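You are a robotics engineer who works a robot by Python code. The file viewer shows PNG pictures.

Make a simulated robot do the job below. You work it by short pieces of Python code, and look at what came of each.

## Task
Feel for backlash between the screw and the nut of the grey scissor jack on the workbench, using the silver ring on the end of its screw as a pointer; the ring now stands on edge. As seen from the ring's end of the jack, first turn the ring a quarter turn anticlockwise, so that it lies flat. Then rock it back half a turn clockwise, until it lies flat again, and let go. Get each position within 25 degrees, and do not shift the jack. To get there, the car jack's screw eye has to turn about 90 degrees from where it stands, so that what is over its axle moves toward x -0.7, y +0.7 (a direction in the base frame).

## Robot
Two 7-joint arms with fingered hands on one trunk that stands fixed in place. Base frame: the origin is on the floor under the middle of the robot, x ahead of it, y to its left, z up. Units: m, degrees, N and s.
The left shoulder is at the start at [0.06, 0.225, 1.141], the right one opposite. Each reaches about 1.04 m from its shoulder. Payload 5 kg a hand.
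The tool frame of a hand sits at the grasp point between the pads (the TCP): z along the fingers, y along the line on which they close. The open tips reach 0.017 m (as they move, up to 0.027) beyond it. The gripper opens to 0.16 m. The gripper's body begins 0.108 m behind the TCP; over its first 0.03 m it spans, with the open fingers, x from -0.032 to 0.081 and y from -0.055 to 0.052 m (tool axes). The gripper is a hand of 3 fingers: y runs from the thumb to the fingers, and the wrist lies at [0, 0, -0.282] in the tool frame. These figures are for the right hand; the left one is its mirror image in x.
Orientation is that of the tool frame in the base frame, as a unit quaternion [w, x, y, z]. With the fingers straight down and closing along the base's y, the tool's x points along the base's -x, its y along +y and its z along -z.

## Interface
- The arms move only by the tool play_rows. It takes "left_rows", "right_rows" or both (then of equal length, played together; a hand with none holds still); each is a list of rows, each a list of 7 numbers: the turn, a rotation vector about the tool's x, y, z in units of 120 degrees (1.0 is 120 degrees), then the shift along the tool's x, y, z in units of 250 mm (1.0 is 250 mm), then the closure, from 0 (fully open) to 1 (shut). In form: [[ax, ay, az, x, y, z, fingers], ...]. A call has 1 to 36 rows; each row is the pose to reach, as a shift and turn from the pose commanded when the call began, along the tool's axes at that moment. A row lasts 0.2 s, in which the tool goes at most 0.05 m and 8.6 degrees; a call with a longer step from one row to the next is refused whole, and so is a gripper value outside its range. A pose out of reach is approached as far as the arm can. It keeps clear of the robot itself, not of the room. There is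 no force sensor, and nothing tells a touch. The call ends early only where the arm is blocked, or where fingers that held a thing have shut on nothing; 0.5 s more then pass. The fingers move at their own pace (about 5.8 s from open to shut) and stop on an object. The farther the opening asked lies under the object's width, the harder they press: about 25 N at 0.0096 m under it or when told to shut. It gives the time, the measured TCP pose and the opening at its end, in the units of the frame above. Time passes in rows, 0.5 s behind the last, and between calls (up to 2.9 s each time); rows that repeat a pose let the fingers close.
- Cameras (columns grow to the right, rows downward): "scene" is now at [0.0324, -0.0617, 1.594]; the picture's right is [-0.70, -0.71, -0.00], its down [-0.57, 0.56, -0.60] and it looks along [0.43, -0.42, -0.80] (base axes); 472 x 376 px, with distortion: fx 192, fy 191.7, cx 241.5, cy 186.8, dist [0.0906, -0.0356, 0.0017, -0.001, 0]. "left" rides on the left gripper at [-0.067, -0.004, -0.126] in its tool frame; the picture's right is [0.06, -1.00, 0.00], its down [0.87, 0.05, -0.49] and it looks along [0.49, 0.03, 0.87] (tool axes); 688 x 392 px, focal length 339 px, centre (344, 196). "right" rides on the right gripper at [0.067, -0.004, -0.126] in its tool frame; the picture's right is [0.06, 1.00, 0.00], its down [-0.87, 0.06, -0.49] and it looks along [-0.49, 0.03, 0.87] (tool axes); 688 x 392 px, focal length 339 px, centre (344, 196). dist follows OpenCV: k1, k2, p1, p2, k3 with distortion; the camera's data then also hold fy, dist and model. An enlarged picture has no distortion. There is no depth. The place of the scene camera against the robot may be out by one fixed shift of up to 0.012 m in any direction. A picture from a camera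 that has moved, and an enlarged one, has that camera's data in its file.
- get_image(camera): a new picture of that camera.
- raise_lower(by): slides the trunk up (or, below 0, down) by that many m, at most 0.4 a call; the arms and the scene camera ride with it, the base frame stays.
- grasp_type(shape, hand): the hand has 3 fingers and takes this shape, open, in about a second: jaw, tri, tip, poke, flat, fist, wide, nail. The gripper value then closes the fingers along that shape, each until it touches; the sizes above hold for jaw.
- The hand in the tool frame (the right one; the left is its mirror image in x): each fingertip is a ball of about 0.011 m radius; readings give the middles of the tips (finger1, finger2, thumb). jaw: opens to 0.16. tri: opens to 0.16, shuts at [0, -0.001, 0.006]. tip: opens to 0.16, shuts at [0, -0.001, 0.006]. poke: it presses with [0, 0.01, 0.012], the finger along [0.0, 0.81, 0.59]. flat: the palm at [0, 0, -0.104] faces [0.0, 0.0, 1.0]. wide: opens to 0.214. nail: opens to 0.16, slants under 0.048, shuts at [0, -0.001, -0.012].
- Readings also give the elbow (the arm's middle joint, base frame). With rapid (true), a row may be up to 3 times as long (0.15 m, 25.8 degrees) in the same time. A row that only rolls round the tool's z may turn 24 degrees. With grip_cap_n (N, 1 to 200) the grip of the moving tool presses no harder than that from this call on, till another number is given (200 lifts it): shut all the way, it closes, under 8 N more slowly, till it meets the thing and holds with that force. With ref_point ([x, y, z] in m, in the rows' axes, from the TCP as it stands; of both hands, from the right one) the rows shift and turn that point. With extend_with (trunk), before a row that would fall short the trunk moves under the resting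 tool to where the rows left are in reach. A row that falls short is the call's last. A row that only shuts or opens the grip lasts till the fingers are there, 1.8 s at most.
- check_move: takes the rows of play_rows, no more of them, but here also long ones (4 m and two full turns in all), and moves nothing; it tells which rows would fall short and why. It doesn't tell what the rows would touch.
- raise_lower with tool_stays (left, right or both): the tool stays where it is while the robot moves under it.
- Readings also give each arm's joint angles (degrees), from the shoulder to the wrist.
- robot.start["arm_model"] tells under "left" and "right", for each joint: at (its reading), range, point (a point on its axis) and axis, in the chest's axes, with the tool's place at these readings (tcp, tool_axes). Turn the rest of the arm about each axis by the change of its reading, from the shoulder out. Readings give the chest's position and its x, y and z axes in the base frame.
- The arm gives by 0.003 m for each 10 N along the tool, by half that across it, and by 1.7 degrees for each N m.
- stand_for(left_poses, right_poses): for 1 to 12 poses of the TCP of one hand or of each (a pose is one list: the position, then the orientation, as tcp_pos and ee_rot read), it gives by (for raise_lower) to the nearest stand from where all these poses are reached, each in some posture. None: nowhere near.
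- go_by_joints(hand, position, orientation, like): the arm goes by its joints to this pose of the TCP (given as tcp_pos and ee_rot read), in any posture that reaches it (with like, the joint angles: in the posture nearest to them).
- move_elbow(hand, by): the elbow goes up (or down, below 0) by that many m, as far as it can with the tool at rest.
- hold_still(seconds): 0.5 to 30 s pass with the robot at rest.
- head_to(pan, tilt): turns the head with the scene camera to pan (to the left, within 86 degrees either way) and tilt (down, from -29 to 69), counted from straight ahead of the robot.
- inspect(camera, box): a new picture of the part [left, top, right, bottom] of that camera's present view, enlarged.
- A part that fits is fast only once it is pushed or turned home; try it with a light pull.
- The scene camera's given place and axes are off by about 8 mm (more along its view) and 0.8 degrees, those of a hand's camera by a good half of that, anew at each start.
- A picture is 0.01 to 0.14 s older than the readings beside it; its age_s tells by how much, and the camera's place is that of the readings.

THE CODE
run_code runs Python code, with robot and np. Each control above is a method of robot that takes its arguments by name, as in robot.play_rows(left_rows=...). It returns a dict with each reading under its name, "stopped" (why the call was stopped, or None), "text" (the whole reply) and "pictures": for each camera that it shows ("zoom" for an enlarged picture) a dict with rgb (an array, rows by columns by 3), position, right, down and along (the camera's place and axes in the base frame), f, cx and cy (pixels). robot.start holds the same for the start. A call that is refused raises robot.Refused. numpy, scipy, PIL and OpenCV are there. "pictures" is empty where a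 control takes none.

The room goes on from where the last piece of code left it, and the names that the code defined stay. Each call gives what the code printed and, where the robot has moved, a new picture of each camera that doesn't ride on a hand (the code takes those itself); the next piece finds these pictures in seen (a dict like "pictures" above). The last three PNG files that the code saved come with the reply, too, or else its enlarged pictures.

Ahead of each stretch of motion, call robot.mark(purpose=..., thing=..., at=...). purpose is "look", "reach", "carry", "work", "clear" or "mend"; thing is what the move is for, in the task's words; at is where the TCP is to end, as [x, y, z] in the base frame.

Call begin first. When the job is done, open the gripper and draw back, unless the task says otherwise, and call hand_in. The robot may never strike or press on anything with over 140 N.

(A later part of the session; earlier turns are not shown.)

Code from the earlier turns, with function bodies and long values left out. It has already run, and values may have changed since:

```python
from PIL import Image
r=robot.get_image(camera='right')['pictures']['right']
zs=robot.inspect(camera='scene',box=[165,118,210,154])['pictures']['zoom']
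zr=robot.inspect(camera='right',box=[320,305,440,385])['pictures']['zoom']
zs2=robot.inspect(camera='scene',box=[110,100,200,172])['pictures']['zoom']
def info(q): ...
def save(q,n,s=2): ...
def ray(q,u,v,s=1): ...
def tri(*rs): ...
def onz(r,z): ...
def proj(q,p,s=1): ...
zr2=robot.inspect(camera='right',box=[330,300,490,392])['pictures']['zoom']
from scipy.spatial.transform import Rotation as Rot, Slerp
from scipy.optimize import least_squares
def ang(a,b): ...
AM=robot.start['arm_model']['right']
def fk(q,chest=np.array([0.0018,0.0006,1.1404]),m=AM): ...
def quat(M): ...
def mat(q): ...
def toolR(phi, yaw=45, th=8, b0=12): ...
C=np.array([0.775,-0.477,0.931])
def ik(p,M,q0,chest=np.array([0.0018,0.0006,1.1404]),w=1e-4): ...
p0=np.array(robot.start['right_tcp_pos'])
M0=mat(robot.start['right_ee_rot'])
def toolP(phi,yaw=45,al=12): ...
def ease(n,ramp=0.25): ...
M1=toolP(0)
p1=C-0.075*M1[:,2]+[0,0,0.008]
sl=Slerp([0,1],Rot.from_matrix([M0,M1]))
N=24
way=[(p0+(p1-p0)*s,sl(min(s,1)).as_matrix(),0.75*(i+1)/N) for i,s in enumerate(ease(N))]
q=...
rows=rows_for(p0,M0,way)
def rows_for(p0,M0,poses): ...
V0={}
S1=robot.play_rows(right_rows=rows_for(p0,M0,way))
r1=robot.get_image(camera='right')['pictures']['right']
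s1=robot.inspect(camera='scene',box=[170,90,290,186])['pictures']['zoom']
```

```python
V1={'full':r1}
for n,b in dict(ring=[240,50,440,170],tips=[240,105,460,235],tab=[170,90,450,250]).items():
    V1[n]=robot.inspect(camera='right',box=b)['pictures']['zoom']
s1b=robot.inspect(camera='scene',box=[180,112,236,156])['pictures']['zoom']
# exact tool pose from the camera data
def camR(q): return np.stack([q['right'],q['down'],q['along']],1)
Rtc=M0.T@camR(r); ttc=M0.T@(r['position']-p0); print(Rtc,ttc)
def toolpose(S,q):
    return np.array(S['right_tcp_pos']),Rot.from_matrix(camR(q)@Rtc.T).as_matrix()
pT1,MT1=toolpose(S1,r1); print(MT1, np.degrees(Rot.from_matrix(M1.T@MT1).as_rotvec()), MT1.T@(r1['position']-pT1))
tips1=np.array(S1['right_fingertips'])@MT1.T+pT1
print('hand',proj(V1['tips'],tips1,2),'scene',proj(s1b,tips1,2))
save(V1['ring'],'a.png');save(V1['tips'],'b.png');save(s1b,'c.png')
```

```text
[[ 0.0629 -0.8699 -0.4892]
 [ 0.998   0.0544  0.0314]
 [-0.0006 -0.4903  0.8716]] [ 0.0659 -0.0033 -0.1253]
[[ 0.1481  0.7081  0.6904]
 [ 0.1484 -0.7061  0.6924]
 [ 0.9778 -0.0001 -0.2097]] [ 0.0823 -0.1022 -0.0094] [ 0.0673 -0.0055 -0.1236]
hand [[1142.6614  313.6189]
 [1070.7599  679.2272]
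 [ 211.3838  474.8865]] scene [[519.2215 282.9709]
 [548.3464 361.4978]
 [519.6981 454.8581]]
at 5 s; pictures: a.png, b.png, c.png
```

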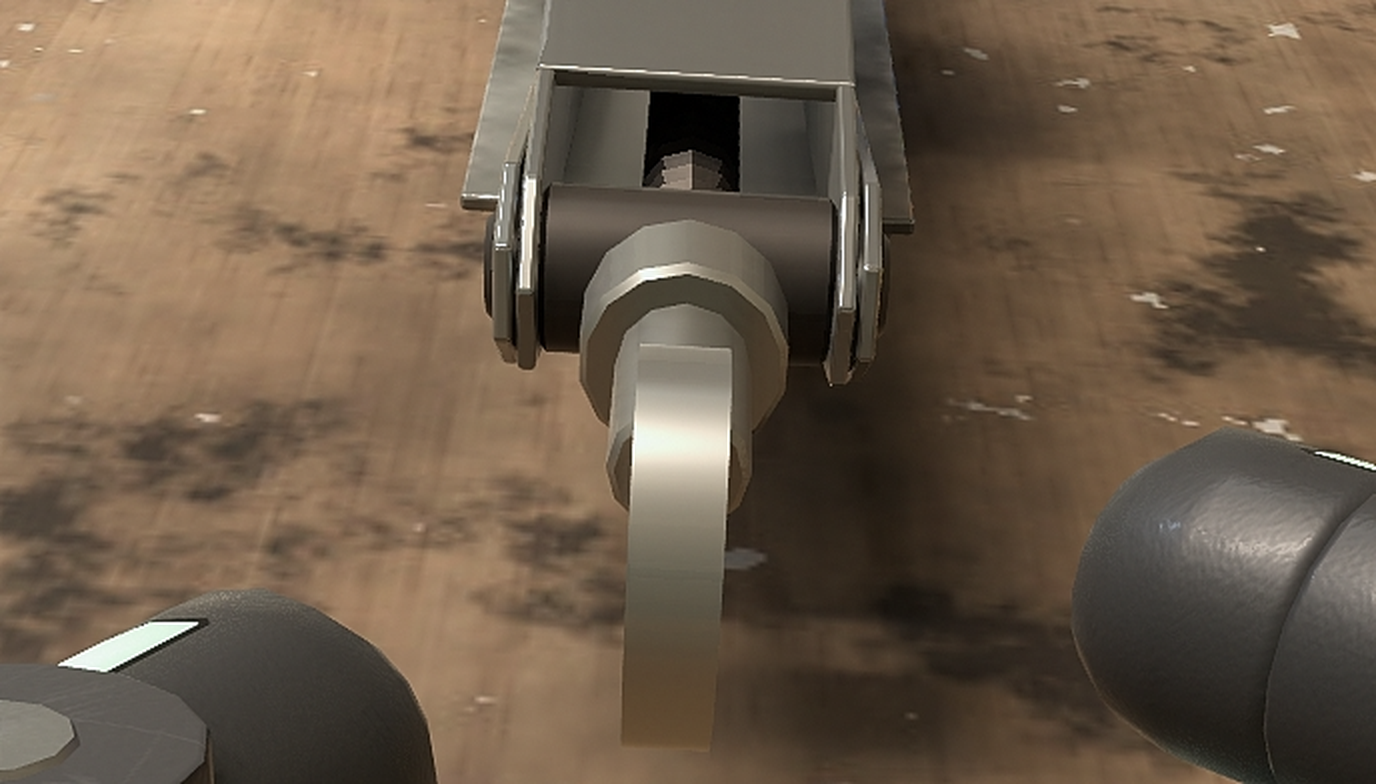

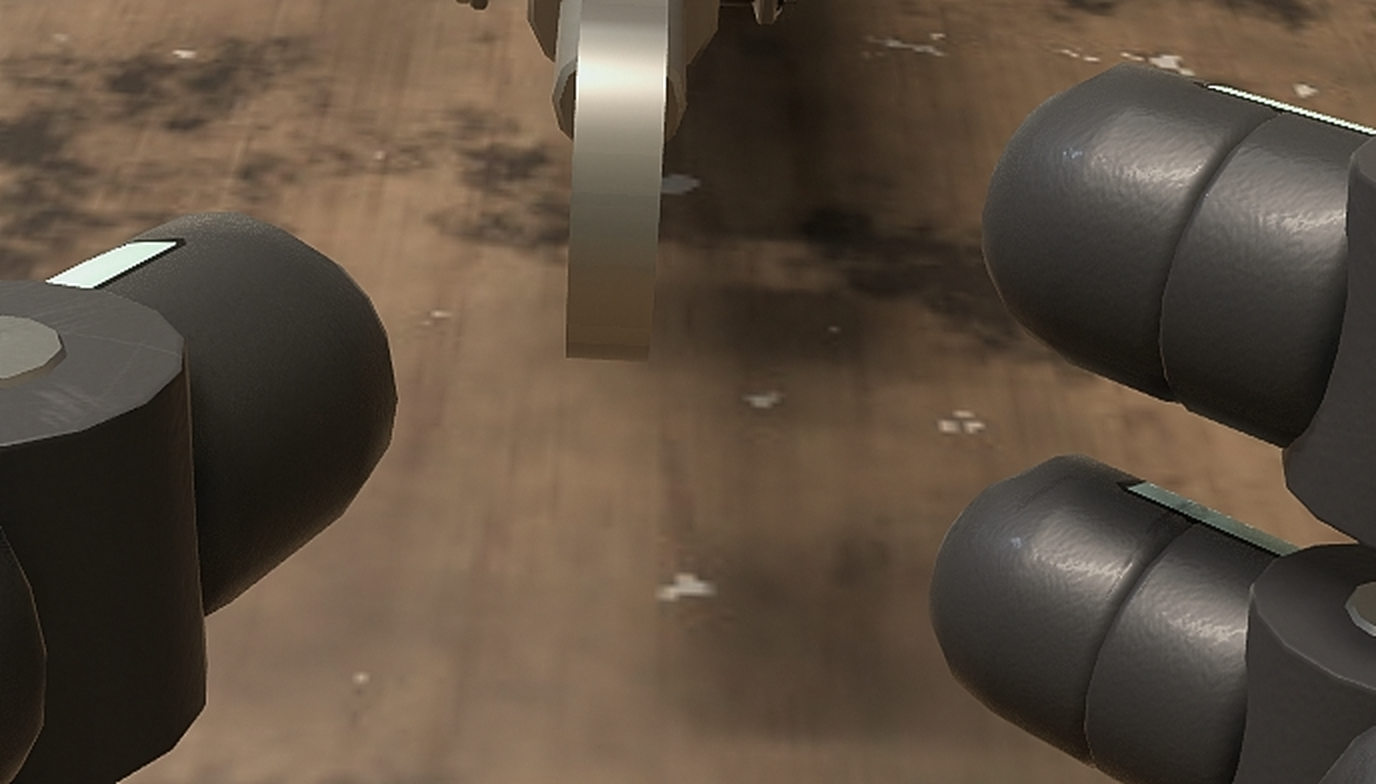

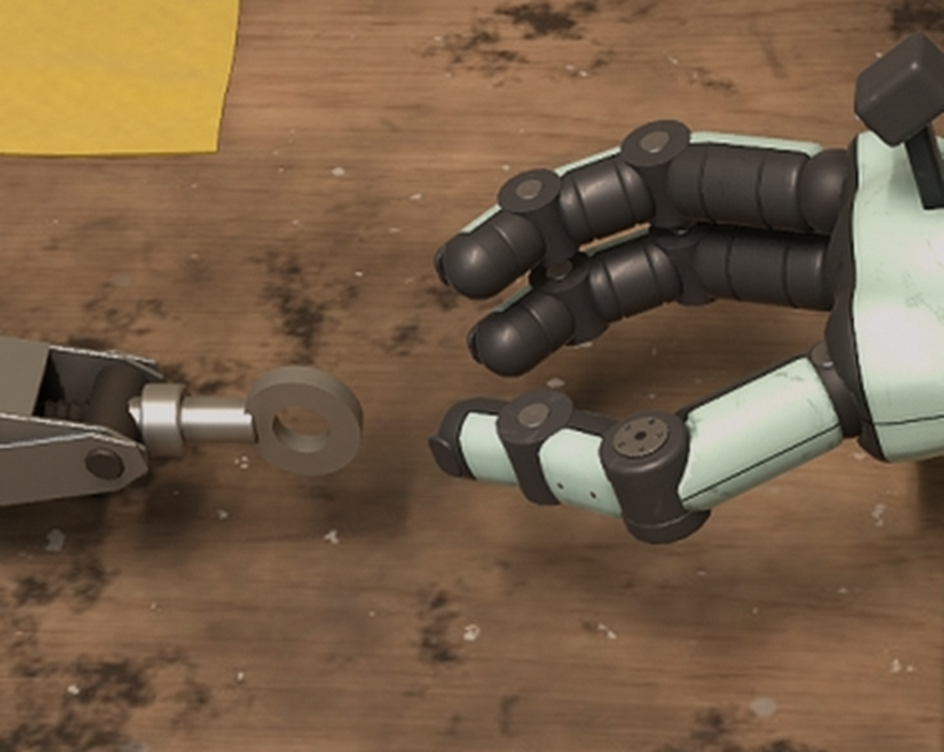

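```python
T=V1['tips'];G=V1['ring']
obs={
's1':[(zs,378,535),(zr,714,270),(G,738,559),(s1b,55,540)],
's2':[(zs,722,530),(zr2,138,46),(T,686,587),(s1b,332,537)],
's3':[(zs,586,502),(zr,454,153),(T,762,399),(s1b,223,513)],
's4':[(zs,610,438),(T,961,423),(s1b,241,462)],
's5':[(zs,401,719),(zr2,681,67),(G,207,418)],
's6':[(zs,500,616),(zr2,458,107),(T,437,316),(s1b,154,605)],
's8':[(s1b,471,632),(r,692,547),(r1,550,511)],
's9':[(s1b,606,631),(r,651,516),(r1,526,647)],
's10':[(s1b,763,706),(r,796,461)],
'cloth':[(zs,36,53),(r,575,757),(r1,1028,168)],
'c1':[(zs,352,381),(zr,836,553),(G,540,67)],
'c2':[(zs,372,292),(zr,660,648),(G,853,83)],
'base':[(zs2,516,511),(zr2,972,450),(G,462,197)],
'hole':[(zs,202,314),(zr,901,754),(r1,685,73)],
'ringface':[(zs,685,396),(zr,421,252),(s1b,301,428)],
'pin':[(zs,438,440),(zr,762,392),(s1b,104,464),(G,486,268)],
'kth':[(s1b,641,436),(r1,210,407)],
'kf':[(s1b,654,141),(r1,1196,371)],
'dth':[(s1b,533,414),(r1,464,326)],
'df':[(s1b,528,188),(r1,982,267)],
}
tipobs=[(0,T,1143,228),(1,T,1076,600),(2,T,232,378),(0,s1b,477,265),(1,s1b,508,343),(2,s1b,474,436)]
def isscene(q): return q['position'][2]>1.5
def corr(q,x):
    e=x[6:12] if isscene(q) else x[:6]
    R0=camR(q);R_=R0@Rot.from_rotvec(e[3:]).as_matrix()
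    o=dict(q);o['position']=q['position']+R0@e[:3];o['right'],o['down'],o['along']=R_.T
    return o
names=list(obs)
X0=np.r_[np.zeros(12),.875,np.concatenate([tri(*[ray(q,u,v,2) for q,u,v in obs[n]])[0] for n in names])]
def err(q,x,p,u,v):
    c=corr(q,x);return (proj(c,p,2)-[u,v])/2/c['f']*((p-c['position'])@c['along'])
def res(x):
    o=[x[:3]/.004,x[3:6]/np.radians(.4),x[6:9]/.009,x[9:12]/np.radians(.7)]
    for i,n in enumerate(names):
        p=x[13+3*i:16+3*i]
        for q,u,v in obs[n]: o.append(err(q,x,p,u,v)/.0007)
        if n[0]=='s': o.append([(p[2]-x[12])/.0004])
    for i,q,u,v in tipobs: o.append(err(q,x,tips1[i],u,v)/.001)
    return np.concatenate(o)
sol=least_squares(res,X0,loss='soft_l1',x_scale=.001);X=sol.x
print(X[:3],np.degrees(X[3:6]),X[6:9],np.degrees(X[9:12]),'table',X[12],'rms',np.sqrt(np.mean(sol.fun**2)))
PT={n:X[13+3*i:16+3*i] for i,n in enumerate(names)}
for n in names: print(n,PT[n],'tool',MT1.T@(PT[n]-pT1),[round(1000*float(np.linalg.norm(err(q,X,PT[n],u,v))),1) for q,u,v in obs[n]])
for i,q,u,v in tipobs: print(i,err(q,X,tips1[i],u,v))
```

```text
[ 0.0001  0.0052 -0.0004] [-0.068  -0.5315  0.1298] [-0.0219 -0.0076  0.0089] [-0.529   1.7833  0.1664] table 0.8836334921876434 rms 19.056290736480637
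s1 [ 0.8292 -0.4236  0.8835] tool [-0.0375  0.001   0.161 ] [0.3, 0.6, 0.8, 0.1]
s2 [ 0.7694 -0.4877  0.8836] tool [-0.0559  0.004   0.0753] [0.3, 0.4, 0.4, 0.4]
s3 [ 0.802  -0.4691  0.8838] tool [-0.0481  0.0139  0.1107] [0.2, 0.5, 0.3, 0.4]
s4 [ 0.8178 -0.4888  0.8837] tool [-0.0487  0.039   0.1079] [0.3, 0.3, 0.1]
s5 [ 0.7694 -0.3875  0.8837] tool [-0.0409 -0.0669  0.1446] [0.1, 0.6, 23.1]
s6 [ 0.7823 -0.4276  0.8836] tool [-0.045  -0.0294  0.1259] [0.3, 0.4, 0.3, 0.4]
s8 [ 0.7043 -0.4912  0.8835] tool [-0.0661 -0.0397  0.028 ] [0.4, 0.9, 0.4]
s9 [ 0.6759 -0.5219  0.8835] tool [-0.0749 -0.0382 -0.0129] [0.7, 0.4, 0.2]
s10 [ 0.6267 -0.5214  0.8839] tool [-0.0817 -0.0733 -0.0465] [15.8, 96.2]
cloth [ 1.0536 -0.4719  0.8895] tool [-0.0056  0.194   0.2813] [1.9, 131.0, 0.4]
c1 [ 0.8024 -0.4148  0.953 ] tool [ 0.0277 -0.0242  0.134 ] [0.3, 0.7, 0.5]
c2 [ 0.8275 -0.4384  0.9525] tool [0.0275 0.0102 0.1352] [0.5, 0.7, 0.3]
base [ 0.8707 -0.3143  0.8865] tool [-0.0123 -0.0468  0.2647] [0.2, 0.4, 0.3]
hole [ 0.8406 -0.4005  0.9592] tool [ 0.0416 -0.0072  0.169 ] [0.3, 0.6, 0.3]
ringface [ 0.7591 -0.4782  0.9383] tool [-0.0025 -0.0101  0.0634] [0.4, 0.3, 0.2]
pin [ 0.7867 -0.4254  0.9383] tool [ 0.0095 -0.0278  0.1189] [0.3, 0.4, 0.2, 1.2]
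kth [ 0.6437 -0.5175  0.9804] tool [ 0.0158 -0.064  -0.0524] [0.3, 0.3]
kf [ 0.7322 -0.6024  0.9925] tool [ 0.0281  0.0585 -0.0526] [0.0, 0.0]
dth [ 0.6827 -0.5092  0.9703] tool [ 0.0129 -0.0423 -0.0176] [0.3, 0.3]
df [ 0.751  -0.5672  0.9834] tool [ 0.0272  0.047  -0.0134] [0.1, 0.1]
0 [0.0011 0.0004]
1 [0.0009 0.0005]
2 [-0.0001  0.0016]
0 [ 0.0001 -0.0006]
1 [-0.0006 -0.0001]
2 [0.0019 0.0008]
at 5 s; pictures: none, as the robot has not moved
```

```python
obs['s5']=[(zs,401,719),(zr2,681,67)]
obs['s10']=[(s1b,763,706),(r,633,445)]
obs['cloth']=[(zs,36,53),(r1,1028,168)]
obs['cloth2']=[(zs,580,53),(r,575,757),(r1,1167,320)]
obs['corner']=[(s1,517,652),(r,735,252)]
def run():
    global names,X,PT
    names=list(obs)
    X0=np.r_[np.zeros(12),.875,np.concatenate([tri(*[ray(q,u,v,2) for q,u,v in obs[n]])[0] for n in names])]
    sol=least_squares(res,X0,loss='soft_l1',x_scale=.001);X=sol.x
    print(X[:3],np.degrees(X[3:6]),X[6:9],np.degrees(X[9:12]),'table',X[12],'rms',np.sqrt(np.mean(sol.fun**2)))
    PT={n:X[13+3*i:16+3*i] for i,n in enumerate(names)}
    for n in names: print(n,PT[n],'tool',MT1.T@(PT[n]-pT1),[round(1000*float(np.linalg.norm(err(q,X,PT[n],u,v))),1) for q,u,v in obs[n]])
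    for i,q,u,v in tipobs: print(i,err(q,X,tips1[i],u,v))
run()
# ring from the end-on view
Gc=corr(G,X)
ra=[ray(Gc,*uv,2)[1] for uv in ((639,344),(732,349),(621,745),(710,751))]
top=(ra[0]+ra[1]);top/=np.linalg.norm(top);bot=ra[2]+ra[3];bot/=np.linalg.norm(bot)
mid=top+bot;mid/=np.linalg.norm(mid)
Cc=onz((Gc['position'],mid),PT['ringface'][2]);D=np.linalg.norm(Cc-Gc['position'])
print('centre',Cc,'R',D*np.sin(np.arccos(top@bot)/2),'thick',D*np.arccos(ra[0]@ra[1]),D*np.arccos(ra[2]@ra[3]), MT1.T@(Cc-pT1))
n=np.cross(top,bot);n/=np.linalg.norm(n);print('normal',n)
print(ang(onz(ray(corr(zr2,X),972,448,2),.886),onz(ray(corr(zr2,X),1266,700,2),.886)),ang(Cc,PT['hole']))
```

```text
[-0.0007  0.0059 -0.0024] [ 0.0668 -0.2377  0.3948] [-0.0002 -0.0048 -0.0004] [-0.5246  0.6936 -0.0288] table 0.8818522225199503 rms 0.4225306173012008
s1 [ 0.8326 -0.4216  0.8817] tool [-0.0385  0.002   0.1651] [0.2, 0.8, 0.9, 0.1]
s2 [ 0.7713 -0.4867  0.8818] tool [-0.0572  0.0046  0.0777] [0.0, 0.2, 0.1, 0.1]
s3 [ 0.8048 -0.4678  0.882 ] tool [-0.0492  0.0149  0.1139] [0.0, 0.2, 0.2, 0.5]
s4 [ 0.8213 -0.4878  0.8819] tool [-0.0499  0.0407  0.1114] [0.1, 0.2, 0.3]
s5 [ 0.7712 -0.3857  0.8819] tool [-0.0421 -0.0668  0.1476] [0.1, 0.1]
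s6 [ 0.7845 -0.4259  0.8819] tool [-0.0461 -0.029   0.1289] [0.2, 0.3, 0.2, 0.5]
s8 [ 0.7048 -0.4903  0.8818] tool [-0.0675 -0.04    0.0293] [0.2, 0.3, 0.2]
s9 [ 0.6757 -0.5213  0.8819] tool [-0.0764 -0.0387 -0.0123] [0.2, 0.8, 0.3]
s10 [ 0.616  -0.5346  0.8818] tool [-0.0873 -0.0716 -0.0627] [0.4, 0.3]
cloth [ 1.07   -0.4694  0.885 ] tool [-0.0072  0.2039  0.2952] [0.1, 0.1]
c1 [ 0.8043 -0.4136  0.9527] tool [ 0.0279 -0.0237  0.1362] [0.3, 0.5, 0.2]
c2 [ 0.83   -0.4372  0.952 ] tool [0.0275 0.0112 0.1378] [0.3, 0.5, 0.6]
base [ 0.8754 -0.3109  0.8846] tool [-0.0129 -0.0459  0.2707] [0.2, 0.5, 0.8]
hole [ 0.8435 -0.399   0.9589] tool [ 0.0419 -0.0062  0.1721] [0.3, 0.1, 0.3]
ringface [ 0.7596 -0.4773  0.9382] tool [-0.0024 -0.0104  0.0643] [0.4, 0.3, 0.2]
pin [ 0.7882 -0.4242  0.9378] tool [ 0.0094 -0.0276  0.1209] [0.2, 0.4, 0.2, 0.8]
kth [ 0.6421 -0.5182  0.9809] tool [ 0.0159 -0.0647 -0.054 ] [0.2, 0.2]
kf [ 0.7332 -0.6037  0.992 ] tool [ 0.0275  0.0602 -0.0528] [0.1, 0.1]
dth [ 0.6816 -0.5095  0.9706] tool [ 0.013  -0.0429 -0.0186] [0.0, 0.0]
df [ 0.7519 -0.5679  0.9832] tool [ 0.0271  0.0482 -0.0132] [0.1, 0.1]
cloth2 [ 0.9621 -0.583   0.8841] tool [-0.041   0.2077  0.1423] [0.1, 0.8, 0.5]
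corner [ 0.4779 -0.478   0.8838] tool [-0.0974 -0.2094 -0.1193] [0.3, 0.3]
0 [0.0005 0.0003]
1 [0.0005 0.    ]
2 [0.0003 0.0015]
0 [ 0.0004 -0.0003]
1 [-0.0001 -0.    ]
2 [0.0015 0.0005]
centre [ 0.762  -0.4813  0.9382] R 0.017763342789794568 thick 0.00822954500006104 0.008137177243046028 [-0.0026 -0.0058  0.0632]
normal [-0.7069  0.7073  0.0014]
(np.float64(44.86821894905151), np.float64(0.11411755976085855)) (np.float64(45.28377924429093), np.float64(0.11761626844733969))
at 5 s; pictures: none, as the robot has not moved
```

```python
Cr=np.array([0.7622,-0.4810,0.938]);ZT=0.882
M2=toolP(0,al=26);p2=Cr-0.0055*M2[:,2]+0.0012*M2[:,1]
way2=[(p1+(p2-p1)*s,toolP(0,al=12+14*s),0.75+0.08*s) for s in ease(8,.4)]
print(robot.check_move(right_rows=rows_for(p1,M1,way2+[(p2,toolP(ph,al=28),.8) for ph in (-50,-100,-45,0,50,100)]))['text'])
robot.mark(purpose='reach',thing='silver ring on the end of the jack screw',at=[float(v) for v in p2])
S2=robot.play_rows(right_rows=rows_for(p1,M1,way2))
def show(S): print(S['stopped'],{k:v for k,v in S.items() if k.startswith('right') or k=='chest position'})
show(S2);print(p2)
r2=robot.get_image(camera='right')['pictures']['right']; save(r2,'a.png')
r2z=robot.inspect(camera='right',box=[240,100,460,230])['pictures']['zoom']; save(r2z,'b.png')
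s2=robot.inspect(camera='scene',box=[170,108,226,152])['pictures']['zoom']; save(s2,'c.png')
pT2,MT2=toolpose(S2,r2);tips2=np.array(S2['right_fingertips'])@MT2.T+pT2
print(proj(corr(r2z,X),np.vstack([tips2,Cr]),2),proj(corr(s2,X),np.vstack([tips2,Cr]),2))
```

```text
every row is in reach
right fingertips at the last pose, as now bent (base frame): [[0.759, -0.499, 0.908], [0.74, -0.476, 0.912], [0.776, -0.476, 0.966]]
None {'right_tcp_pos': [0.7592, -0.4845, 0.9407], 'right_ee_rot': [-0.204, 0.782, 0.325, 0.491], 'right_width': 0.0264, 'right_shape': 'jaw', 'right_fingertips': [[0.0155, 0.024, 0.0055], [-0.0159, 0.0242, 0.0061], [-0.0002, -0.0253, 0.0052]], 'right_joint angles': [29.7, 55.9, -21.6, 62.9, 50.1, 85.1, -61.2], 'right_elbow': [0.3577, -0.4678, 1.2636], "right joints allow a turn about the tool's z of": [240.0, -160.0], 'chest position': [0.0018, 0.0004, 1.1408]}
[ 0.7596 -0.4853  0.9404]
[[1048.8953  248.7095]
 [ 989.1655  633.1305]
 [ 339.6228  421.0207]
 [ 684.1562  440.2688]] [[449.9056 396.9672]
 [507.5942 471.3612]
 [459.7982 538.4806]
 [470.6265 485.5384]]
at 7 s; pictures: scene, a.png, b.png, c.png
```

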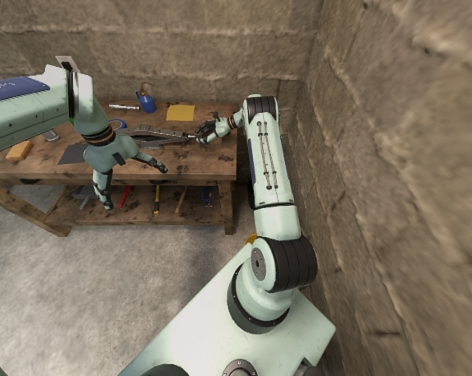

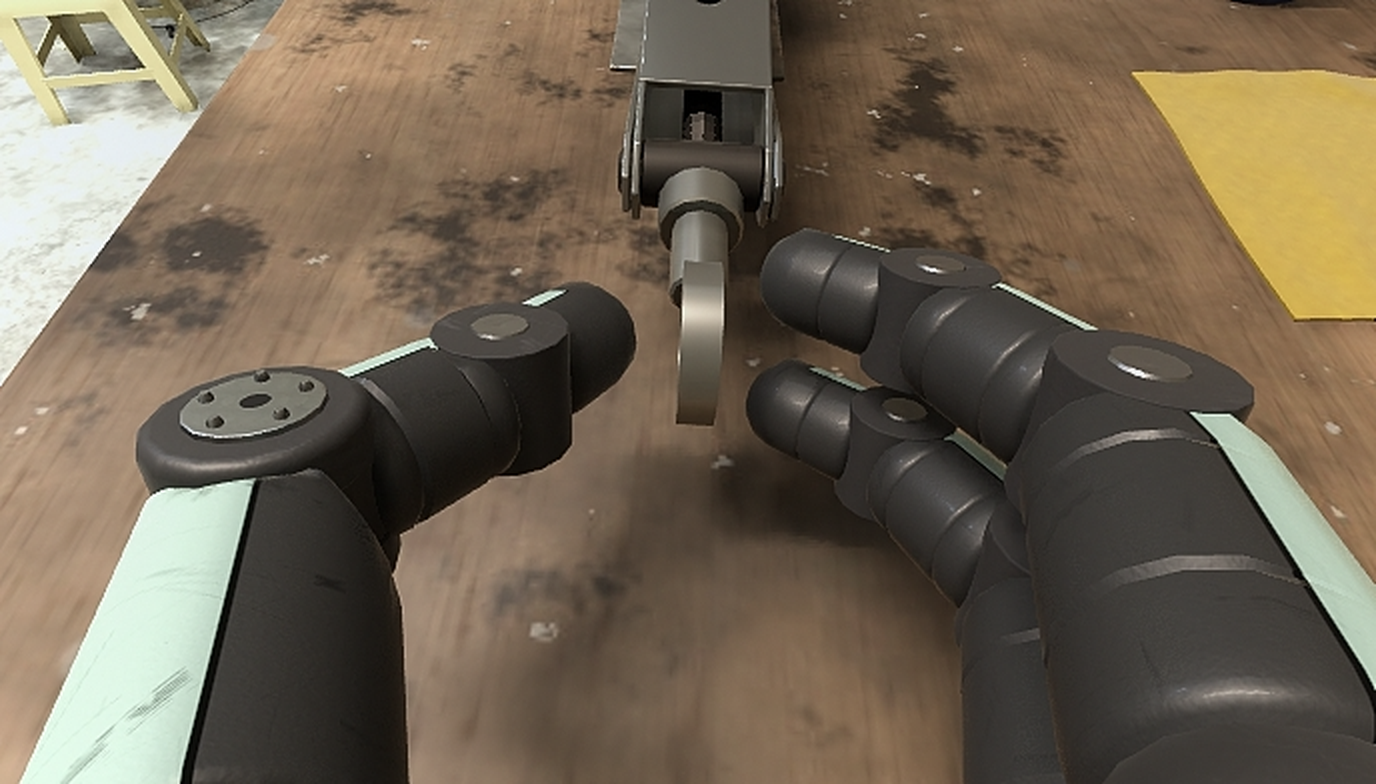

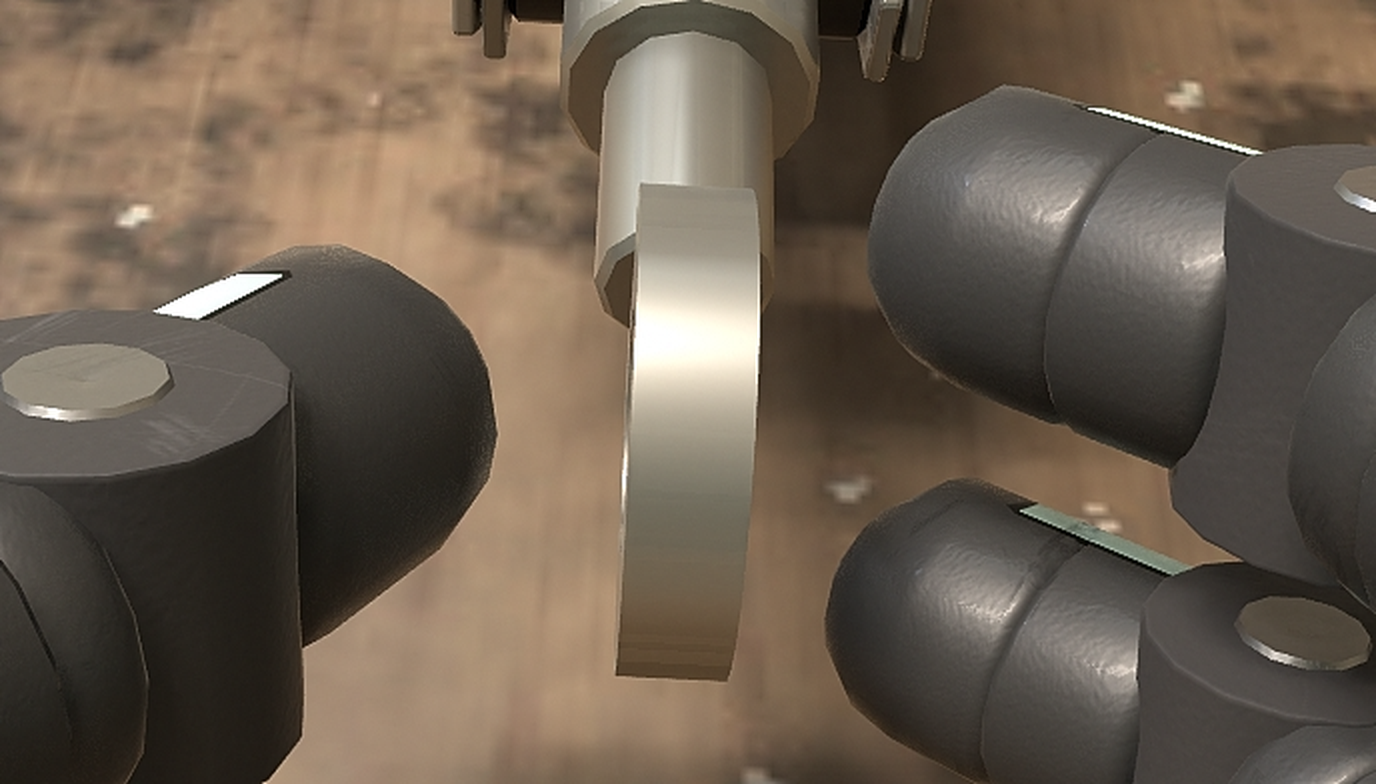

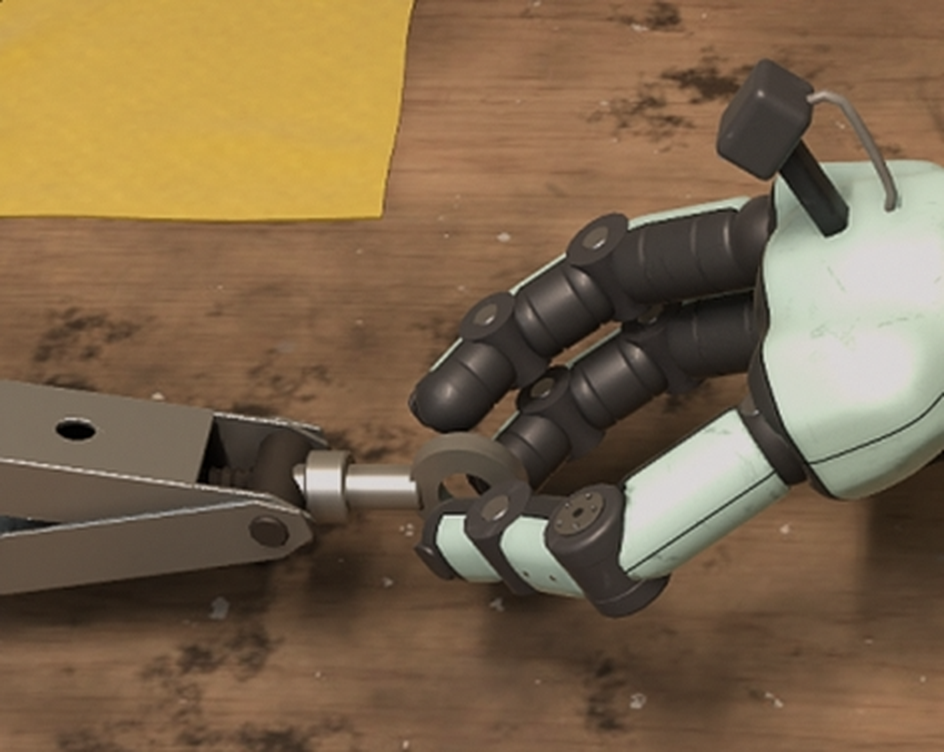

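```python
p3=p2+0.0015*M2[:,1];M3=M2
robot.mark(purpose='reach',thing='silver ring on the end of the jack screw',at=[float(v) for v in p3])
S3=robot.play_rows(right_rows=rows_for(p2,M2,[(p3,M3,1)]*5),grip_cap_n=16)
show(S3);print(p3)
def pics():
    a=robot.get_image(camera='right')['pictures']['right']; save(a,'a.png')
    b=robot.inspect(camera='right',box=[240,100,460,230])['pictures']['zoom']; save(b,'b.png')
    c=robot.inspect(camera='scene',box=[170,108,226,152])['pictures']['zoom']; save(c,'c.png')
    return a,b,c
r3,r3z,s3=pics()
```

```text
None {'right_tcp_pos': [0.7603, -0.4843, 0.94], 'right_ee_rot': [-0.204, 0.782, 0.325, 0.491], 'right_width': 0.0022, 'right_shape': 'jaw', 'right_fingertips': [[0.0152, 0.0125, 0.0059], [-0.0157, 0.0121, 0.0059], [0.0, -0.0108, 0.0037]], 'right_joint angles': [29.8, 56.1, -21.6, 62.5, 50.1, 85.1, -61.0], 'right_elbow': [0.358, -0.47, 1.2579], "right joints allow a turn about the tool's z of": [240.0, -160.0], 'chest position': [0.0021, 0.0006, 1.1408]}
[ 0.7606 -0.4864  0.9404]
at 9 s; pictures: scene, a.png, b.png, c.png
```

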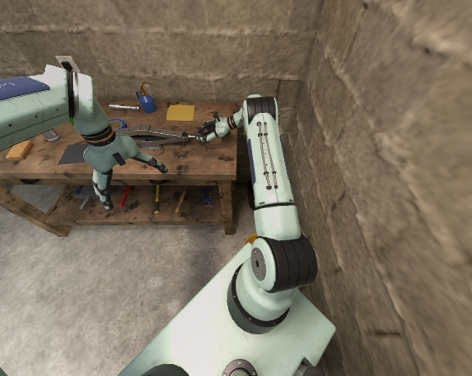

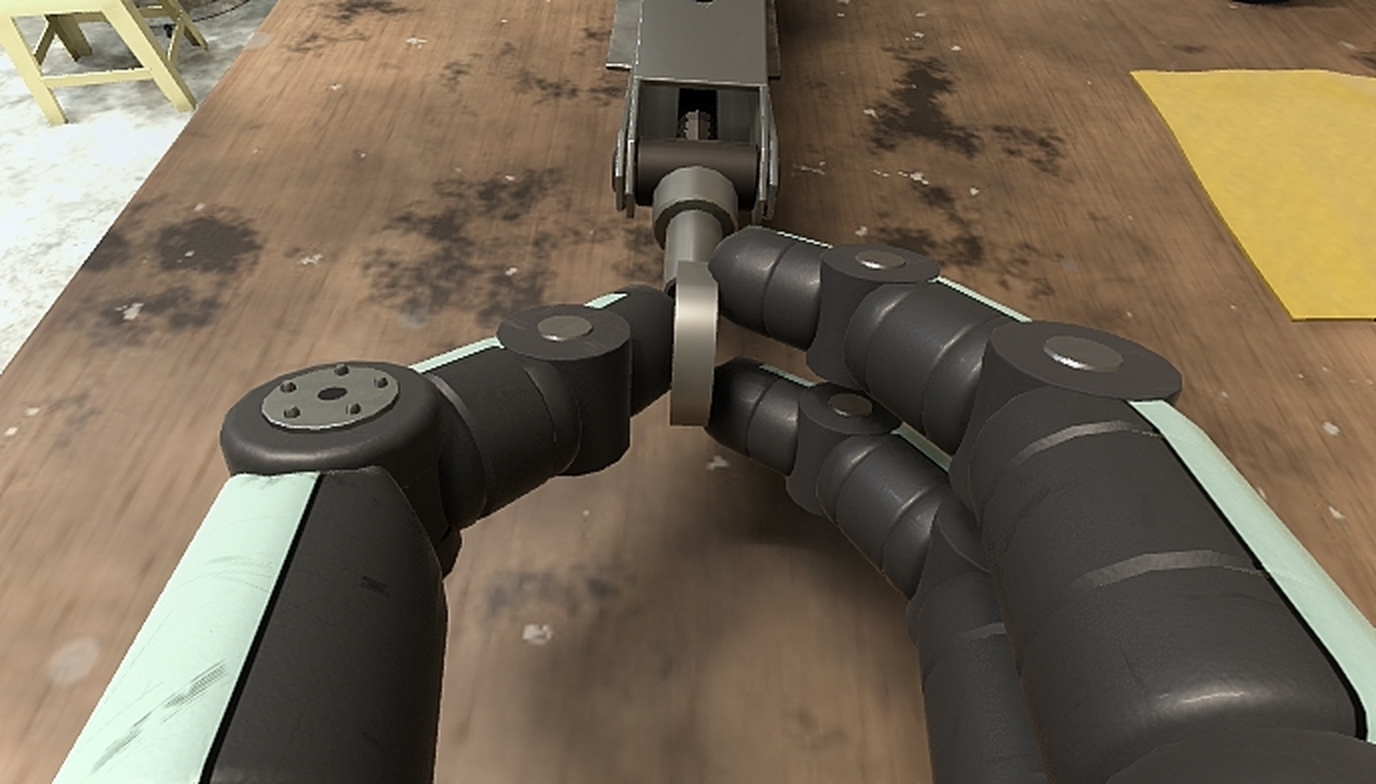

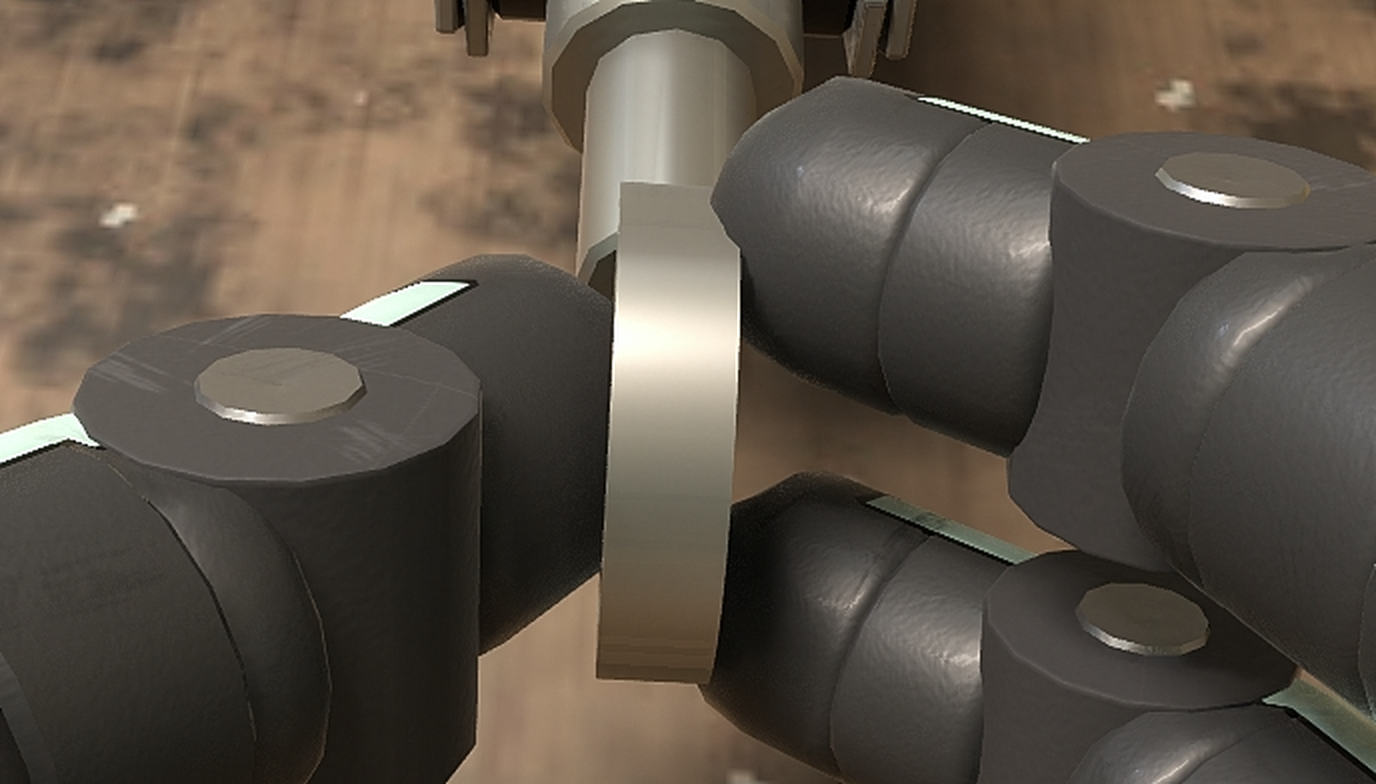

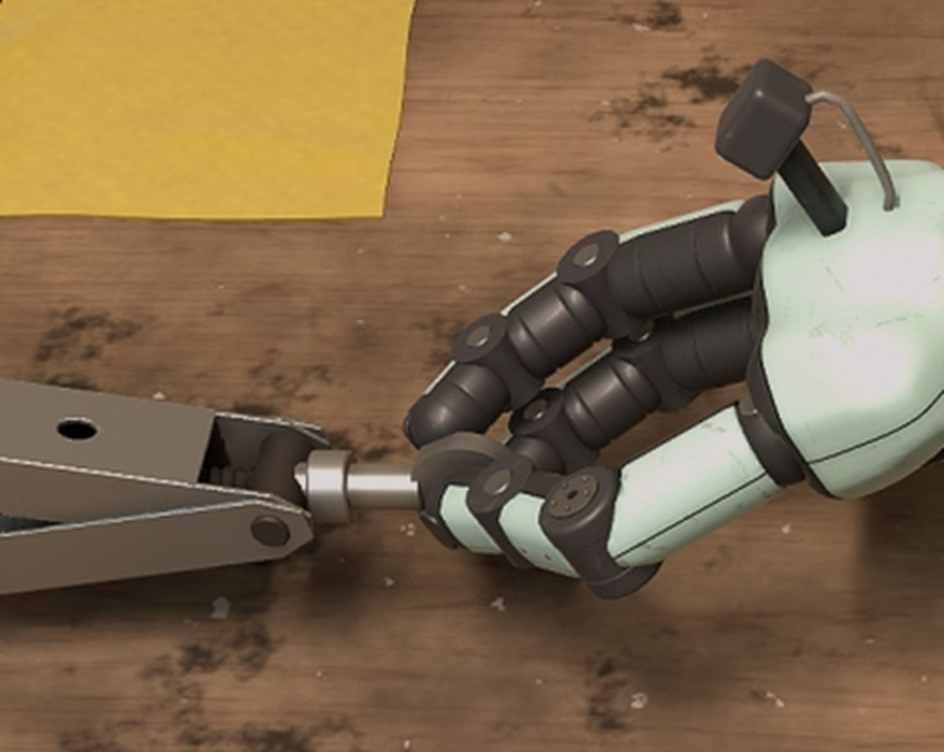

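```python
pT3,MT3=toolpose(S3,r3)
K={}
for n,a_,b_ in (('kth',(330,394),(571,494)),('kf',(1082,351),(586,254)),('dth',(565,327),(498,481)),('df',(882,260),(477,336))):
    p,e=tri(ray(corr(r3,X),*a_,2),ray(corr(s3,X),*b_,2));K[n]=MT3.T@(p-pT3);print(n,K[n],e)
def ontoolx(uv,x):
    o,d=ray(corr(r3,X),*uv,2);o=MT3.T@(o-pT3);d=MT3.T@d;return o+d*(x-o[0])/d[0]
print('thumb outer',ontoolx((220,430),.0125),'finger outer',ontoolx((1182,378),.0262))
print('ring in tool',MT3.T@(Cr-pT3),M3.T@(Cr-p3))
t=np.radians(np.arange(0,360,10))
def disc(c,rad,xs): return np.array([[x,c[1]+rad*np.cos(u),c[2]+rad*np.sin(u)] for x in xs for u in t])
HP=np.vstack([disc(K['kth'],.0155,(-.016,.016)),disc(K['kf'],.013,(-.028,.028)),disc(K['dth'],.012,(-.013,.013)),disc(K['df'],.011,(-.028,.028)),
  [[x,y,z] for x in(-.035,.035) for y in(-.057,.057) for z in(-.104,-.167)]])
ref=np.array([0,-.002,.005])
for al in (14,17,20,23,26):
    print(al,[round(float(((HP-ref)@toolP(ph,al=al).T)[:,2].min()+Cr[2]-ZT),4) for ph in (-90,-75,-60,-45,0,45,60,75,90)])
```

```text
kth [ 0.015  -0.0507 -0.0496] [0.0007, 0.0007]
kf [ 0.0259  0.0501 -0.0485] [0.0003, 0.0003]
dth [ 0.0117 -0.0242 -0.0175] [0.0004, 0.0004]
df [ 0.025   0.0329 -0.0104] [0.0004, 0.0004]
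thumb outer [ 0.0125 -0.0618 -0.0572] finger outer [ 0.0262  0.0582 -0.0565]
ring in tool [-0.0002 -0.001   0.0042] [-0.     -0.0027  0.0055]
14 [0.0065, 0.0046, 0.007, 0.0136, 0.0299, 0.0045, 0.0002, 0.0005, 0.0054]
17 [0.01, 0.0081, 0.0104, 0.0168, 0.0305, 0.0079, 0.0037, 0.004, 0.0088]
20 [0.0135, 0.0116, 0.0139, 0.0201, 0.0312, 0.0113, 0.0073, 0.0076, 0.0124]
23 [0.0171, 0.0152, 0.0175, 0.0235, 0.032, 0.0127, 0.011, 0.0113, 0.016]
26 [0.0207, 0.0189, 0.021, 0.0269, 0.0328, 0.0143, 0.0132, 0.0151, 0.0197]
at 9 s; pictures: none, as the robot has not moved
```

```python
a=np.array([1,1,0])/np.sqrt(2);TH=np.array([0,-.0108,.004]);h=.009
def nrm(M):
    n=np.cross(a,M[:,0]);return n/np.linalg.norm(n)
Ccmd=p3+M3@TH+h*nrm(M3);print(Ccmd,Cr)
def pose(phi,al):
    M=toolP(phi,al=al);return Ccmd-h*nrm(M)-M@TH,M
way4=[(*pose(-90*s,26-5*s),1) for s in ease(15)]
p4,M4=way4[-1][:2]
print('top of ring goes to',M4[:,0])
robot.mark(purpose='work',thing='silver ring: quarter turn anticlockwise',at=[float(v) for v in p4])
S4=robot.play_rows(right_rows=rows_for(p3,M3,way4))
show(S4);print(p4)
r4,r4z,s4=pics()
pT4,MT4=toolpose(S4,r4);print(np.degrees(Rot.from_matrix(M4.T@MT4).as_rotvec()))
```

```text
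[ 0.7619 -0.4826  0.9387] [ 0.7622 -0.481   0.938 ]
top of ring goes to [-0.7071  0.7071  0.    ]
None {'right_tcp_pos': [0.765, -0.4831, 0.9388], 'right_ee_rot': [0.223, 0.329, 0.754, 0.523], 'right_width': 0.0009, 'right_shape': 'jaw', 'right_fingertips': [[0.0148, 0.0139, 0.0079], [-0.015, 0.0084, 0.0053], [0.0004, -0.0118, 0.0049]], 'right_joint angles': [40.1, 55.5, -1.9, 64.0, 44.7, 76.2, -148.3], 'right_elbow': [0.3276, -0.5095, 1.2472], "right joints allow a turn about the tool's z of": [340.0, -70.0], 'chest position': [0.0006, -0.0006, 1.1399]}
[ 0.762  -0.4825  0.9412]
[-0.3255 -1.5862  1.0112]
at 12 s; pictures: scene, a.png, b.png, c.png
```

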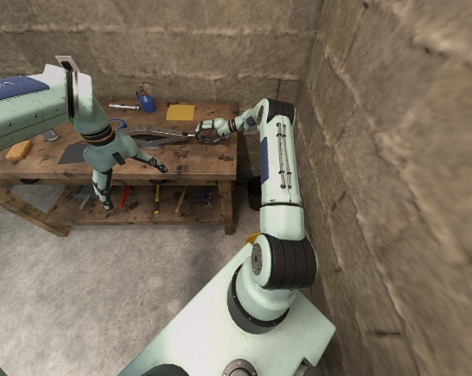

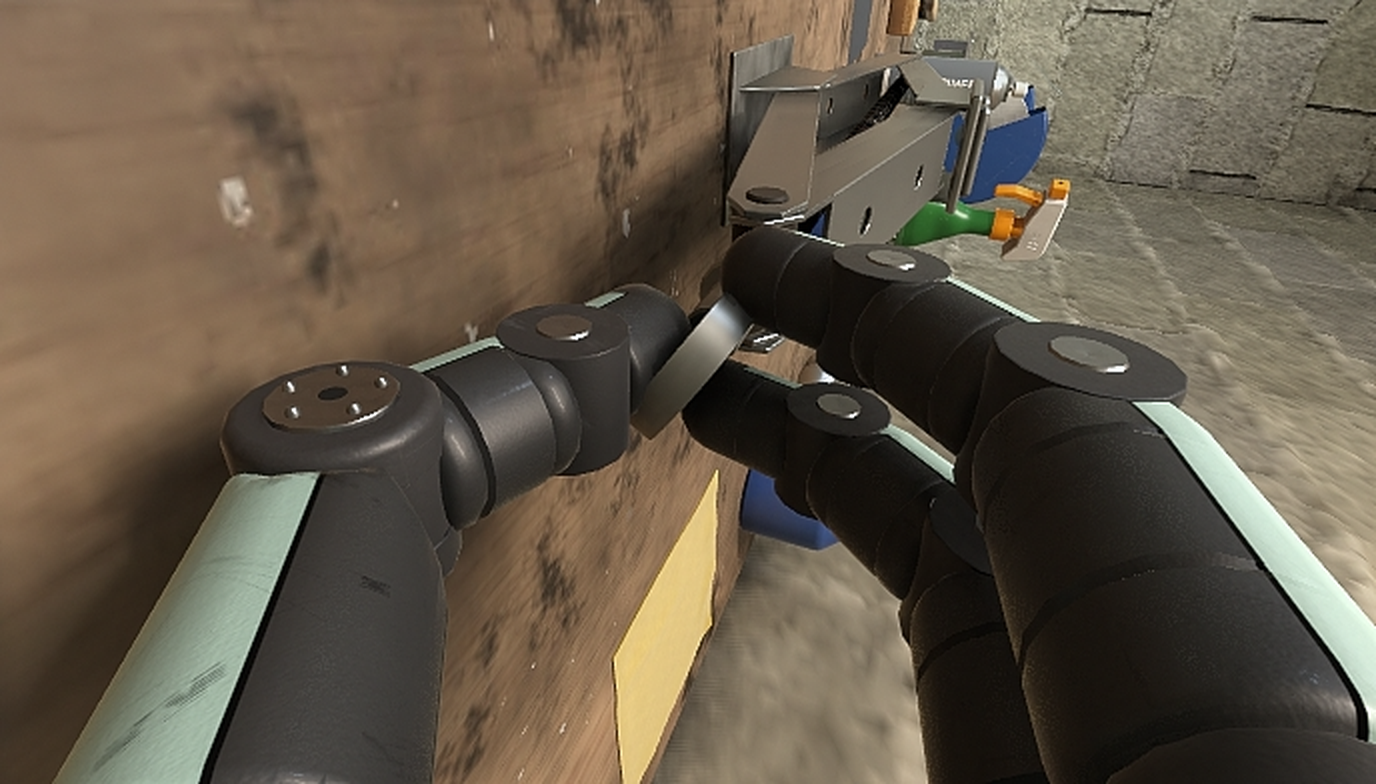

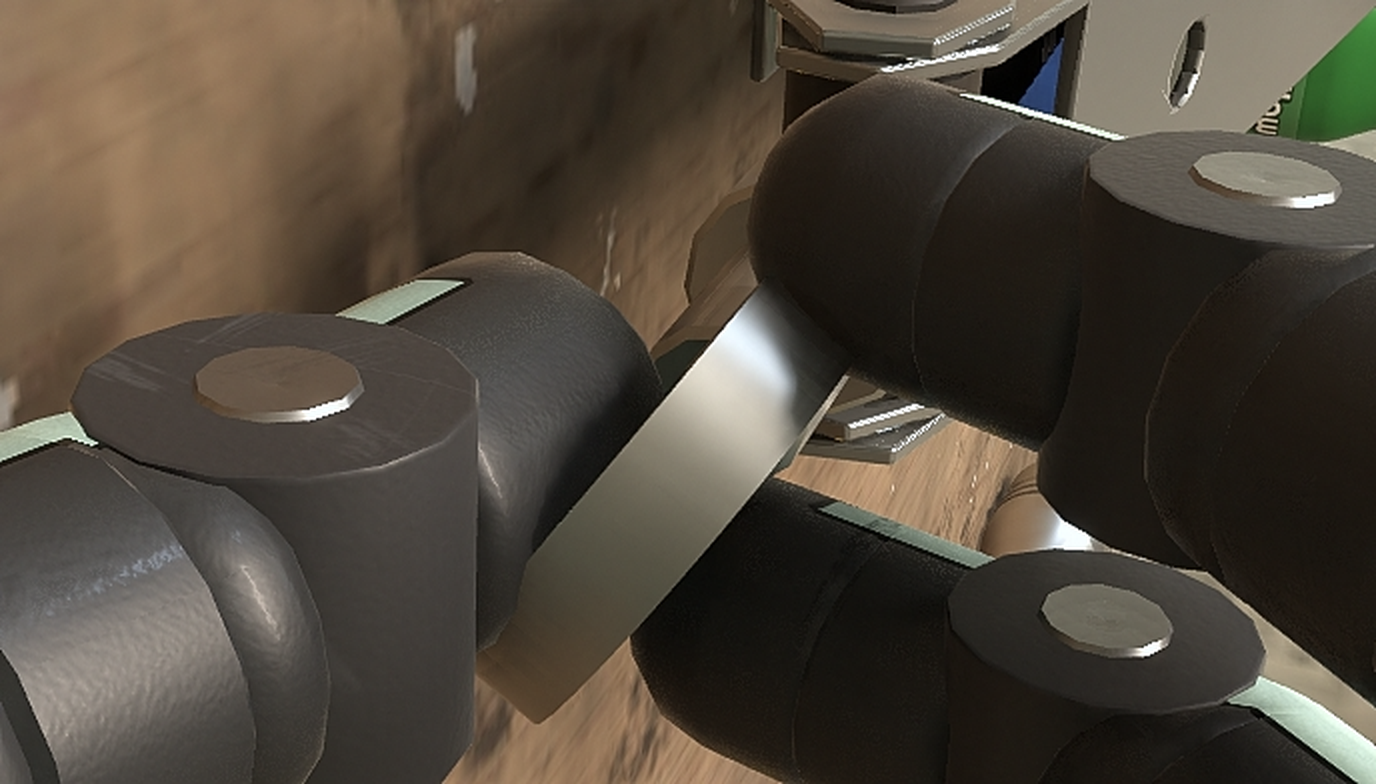

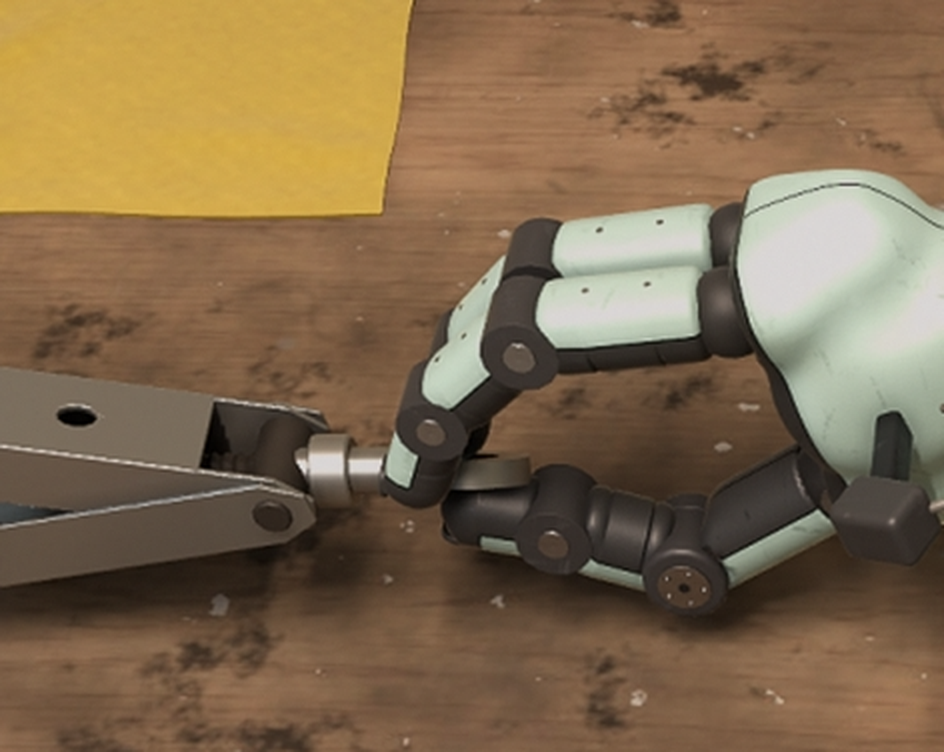

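```python
import cv2
s4b=robot.inspect(camera='scene',box=[178,124,208,148])['pictures']['zoom']
s4c=robot.inspect(camera='scene',box=[110,100,200,172])['pictures']['zoom']
for nm,uv3,uv4,z in (('pin',(269,531),(273,516),.938),('hole',(76,429),(76,415),.959),('s1',(221,608),(219,604),.882),('s2',(499,604),(497,601),.882)):
    print(nm,onz(ray(corr(s4,X),*uv4,2),z)-onz(ray(corr(s3,X),*uv3,2),z))
print('pin',tri(ray(corr(s4,X),273,516,2),ray(corr(r4,X),766,193,2)),PT['pin'])
print('hole',tri(ray(corr(s4,X),76,415,2),ray(corr(r4,X),866,220,2)),PT['hole'])
print('s8',tri(ray(corr(s4,X),638,697,2),ray(corr(r4,X),234,200,2)),PT['s8'])
y0=np.cross(a,[0,0,1.])
def ringframe(psi,a=a):
    y0=np.cross(a,[0,0,1.]);c,s=np.cos(np.radians(psi)),np.sin(np.radians(psi))
    v=np.array([0,0,1.])*c+y0*s;return v,np.cross(a,v)
def circles(c,psi,a=a):
    v,n=ringframe(psi,a);t=np.radians(np.arange(0,361,3))[:,None]
    return [c+n*k*.004+rad*(np.cos(t)*a+np.sin(t)*v) for rad in(.018,.009) for k in(-1,1)]
def overlay(q,c,psi,name,a=a):
    im=cv2.resize(q['rgb'],None,fx=2,fy=2,interpolation=cv2.INTER_CUBIC);im=(255*(im/255.)**.7).astype(np.uint8)
    for ci in circles(c,psi,a): cv2.polylines(im,[proj(corr(q,X),ci,2).round().astype(np.int32)],False,(255,0,0),1,cv2.LINE_AA)
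    Image.fromarray(im).save(name)
def fitring(sil,c0,psi0,sig=.003):
    def f(x):
        o=list((x[:3]-c0)/np.array([sig,sig*2,sig]))
        for q,pts,w in sil:
            cs=circles(x[:3],x[3]*1000);P_=proj(corr(q,X),np.vstack(cs[:2]),2)
            from scipy.spatial import ConvexHull
            E=ConvexHull(P_).equations
            o+=list((np.array(pts)@E[:,:2].T+E[:,2]).max(1)/w)
        return o
    s=least_squares(f,np.r_[c0,psi0/1000],x_scale=.001,diff_step=1e-5);return s.x[:3],s.x[3]*1000,np.round(s.fun,1)
c4,psi4,e=fitring([(r4z,[(760,285),(700,354),(620,448),(540,548),(482,670),(535,722),(600,667),(680,580),(760,487),(845,378)],3),(s4,[(528,459),(529,484),(490,456)],4)],Cr+y0*.005,-45)
print(c4,psi4,e,'in tool',MT4.T@(c4-pT4))
v,n=ringframe(psi4)
for t_ in S4['right_fingertips']:
    d=pT4+MT4@np.array(t_)-c4;print('tip u,v,n',np.array([d@a,d@v,d@n]))
overlay(r4z,c4,psi4,'a.png');overlay(s4b,c4,psi4,'b.png');save(s4c,'c.png')
```

```text
pin [ 0.0035 -0.0044  0.    ]
hole [ 0.0041 -0.0033  0.    ]
s1 [ 0.0007 -0.0002  0.    ]
s2 [0.0004 0.0001 0.    ]
pin (array([ 0.791 , -0.4279,  0.9376]), [0.0008, 0.0008]) [ 0.7882 -0.4242  0.9378]
hole (array([ 0.8459, -0.4007,  0.9592]), [0.0007, 0.0007]) [ 0.8435 -0.399   0.9589]
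s8 (array([ 0.7049, -0.4911,  0.8805]), [0.0008, 0.0008]) [ 0.7048 -0.4903  0.8818]
[ 0.766  -0.4848  0.9383] -56.849672374933704 [ 0.1 -0.   0.1  0.6  0.7  0.7 -0.4 -0.8  1.  -0.   0.5  0.8  0.3 -1.1
 -0.4 -1.2] in tool [-0.0019 -0.0006 -0.0002]
tip u,v,n [0.0132 0.0195 0.0002]
tip u,v,n [ 0.0079 -0.0077  0.0127]
tip u,v,n [ 0.0009 -0.0047 -0.0115]
at 12 s; pictures: a.png, b.png, c.png
```

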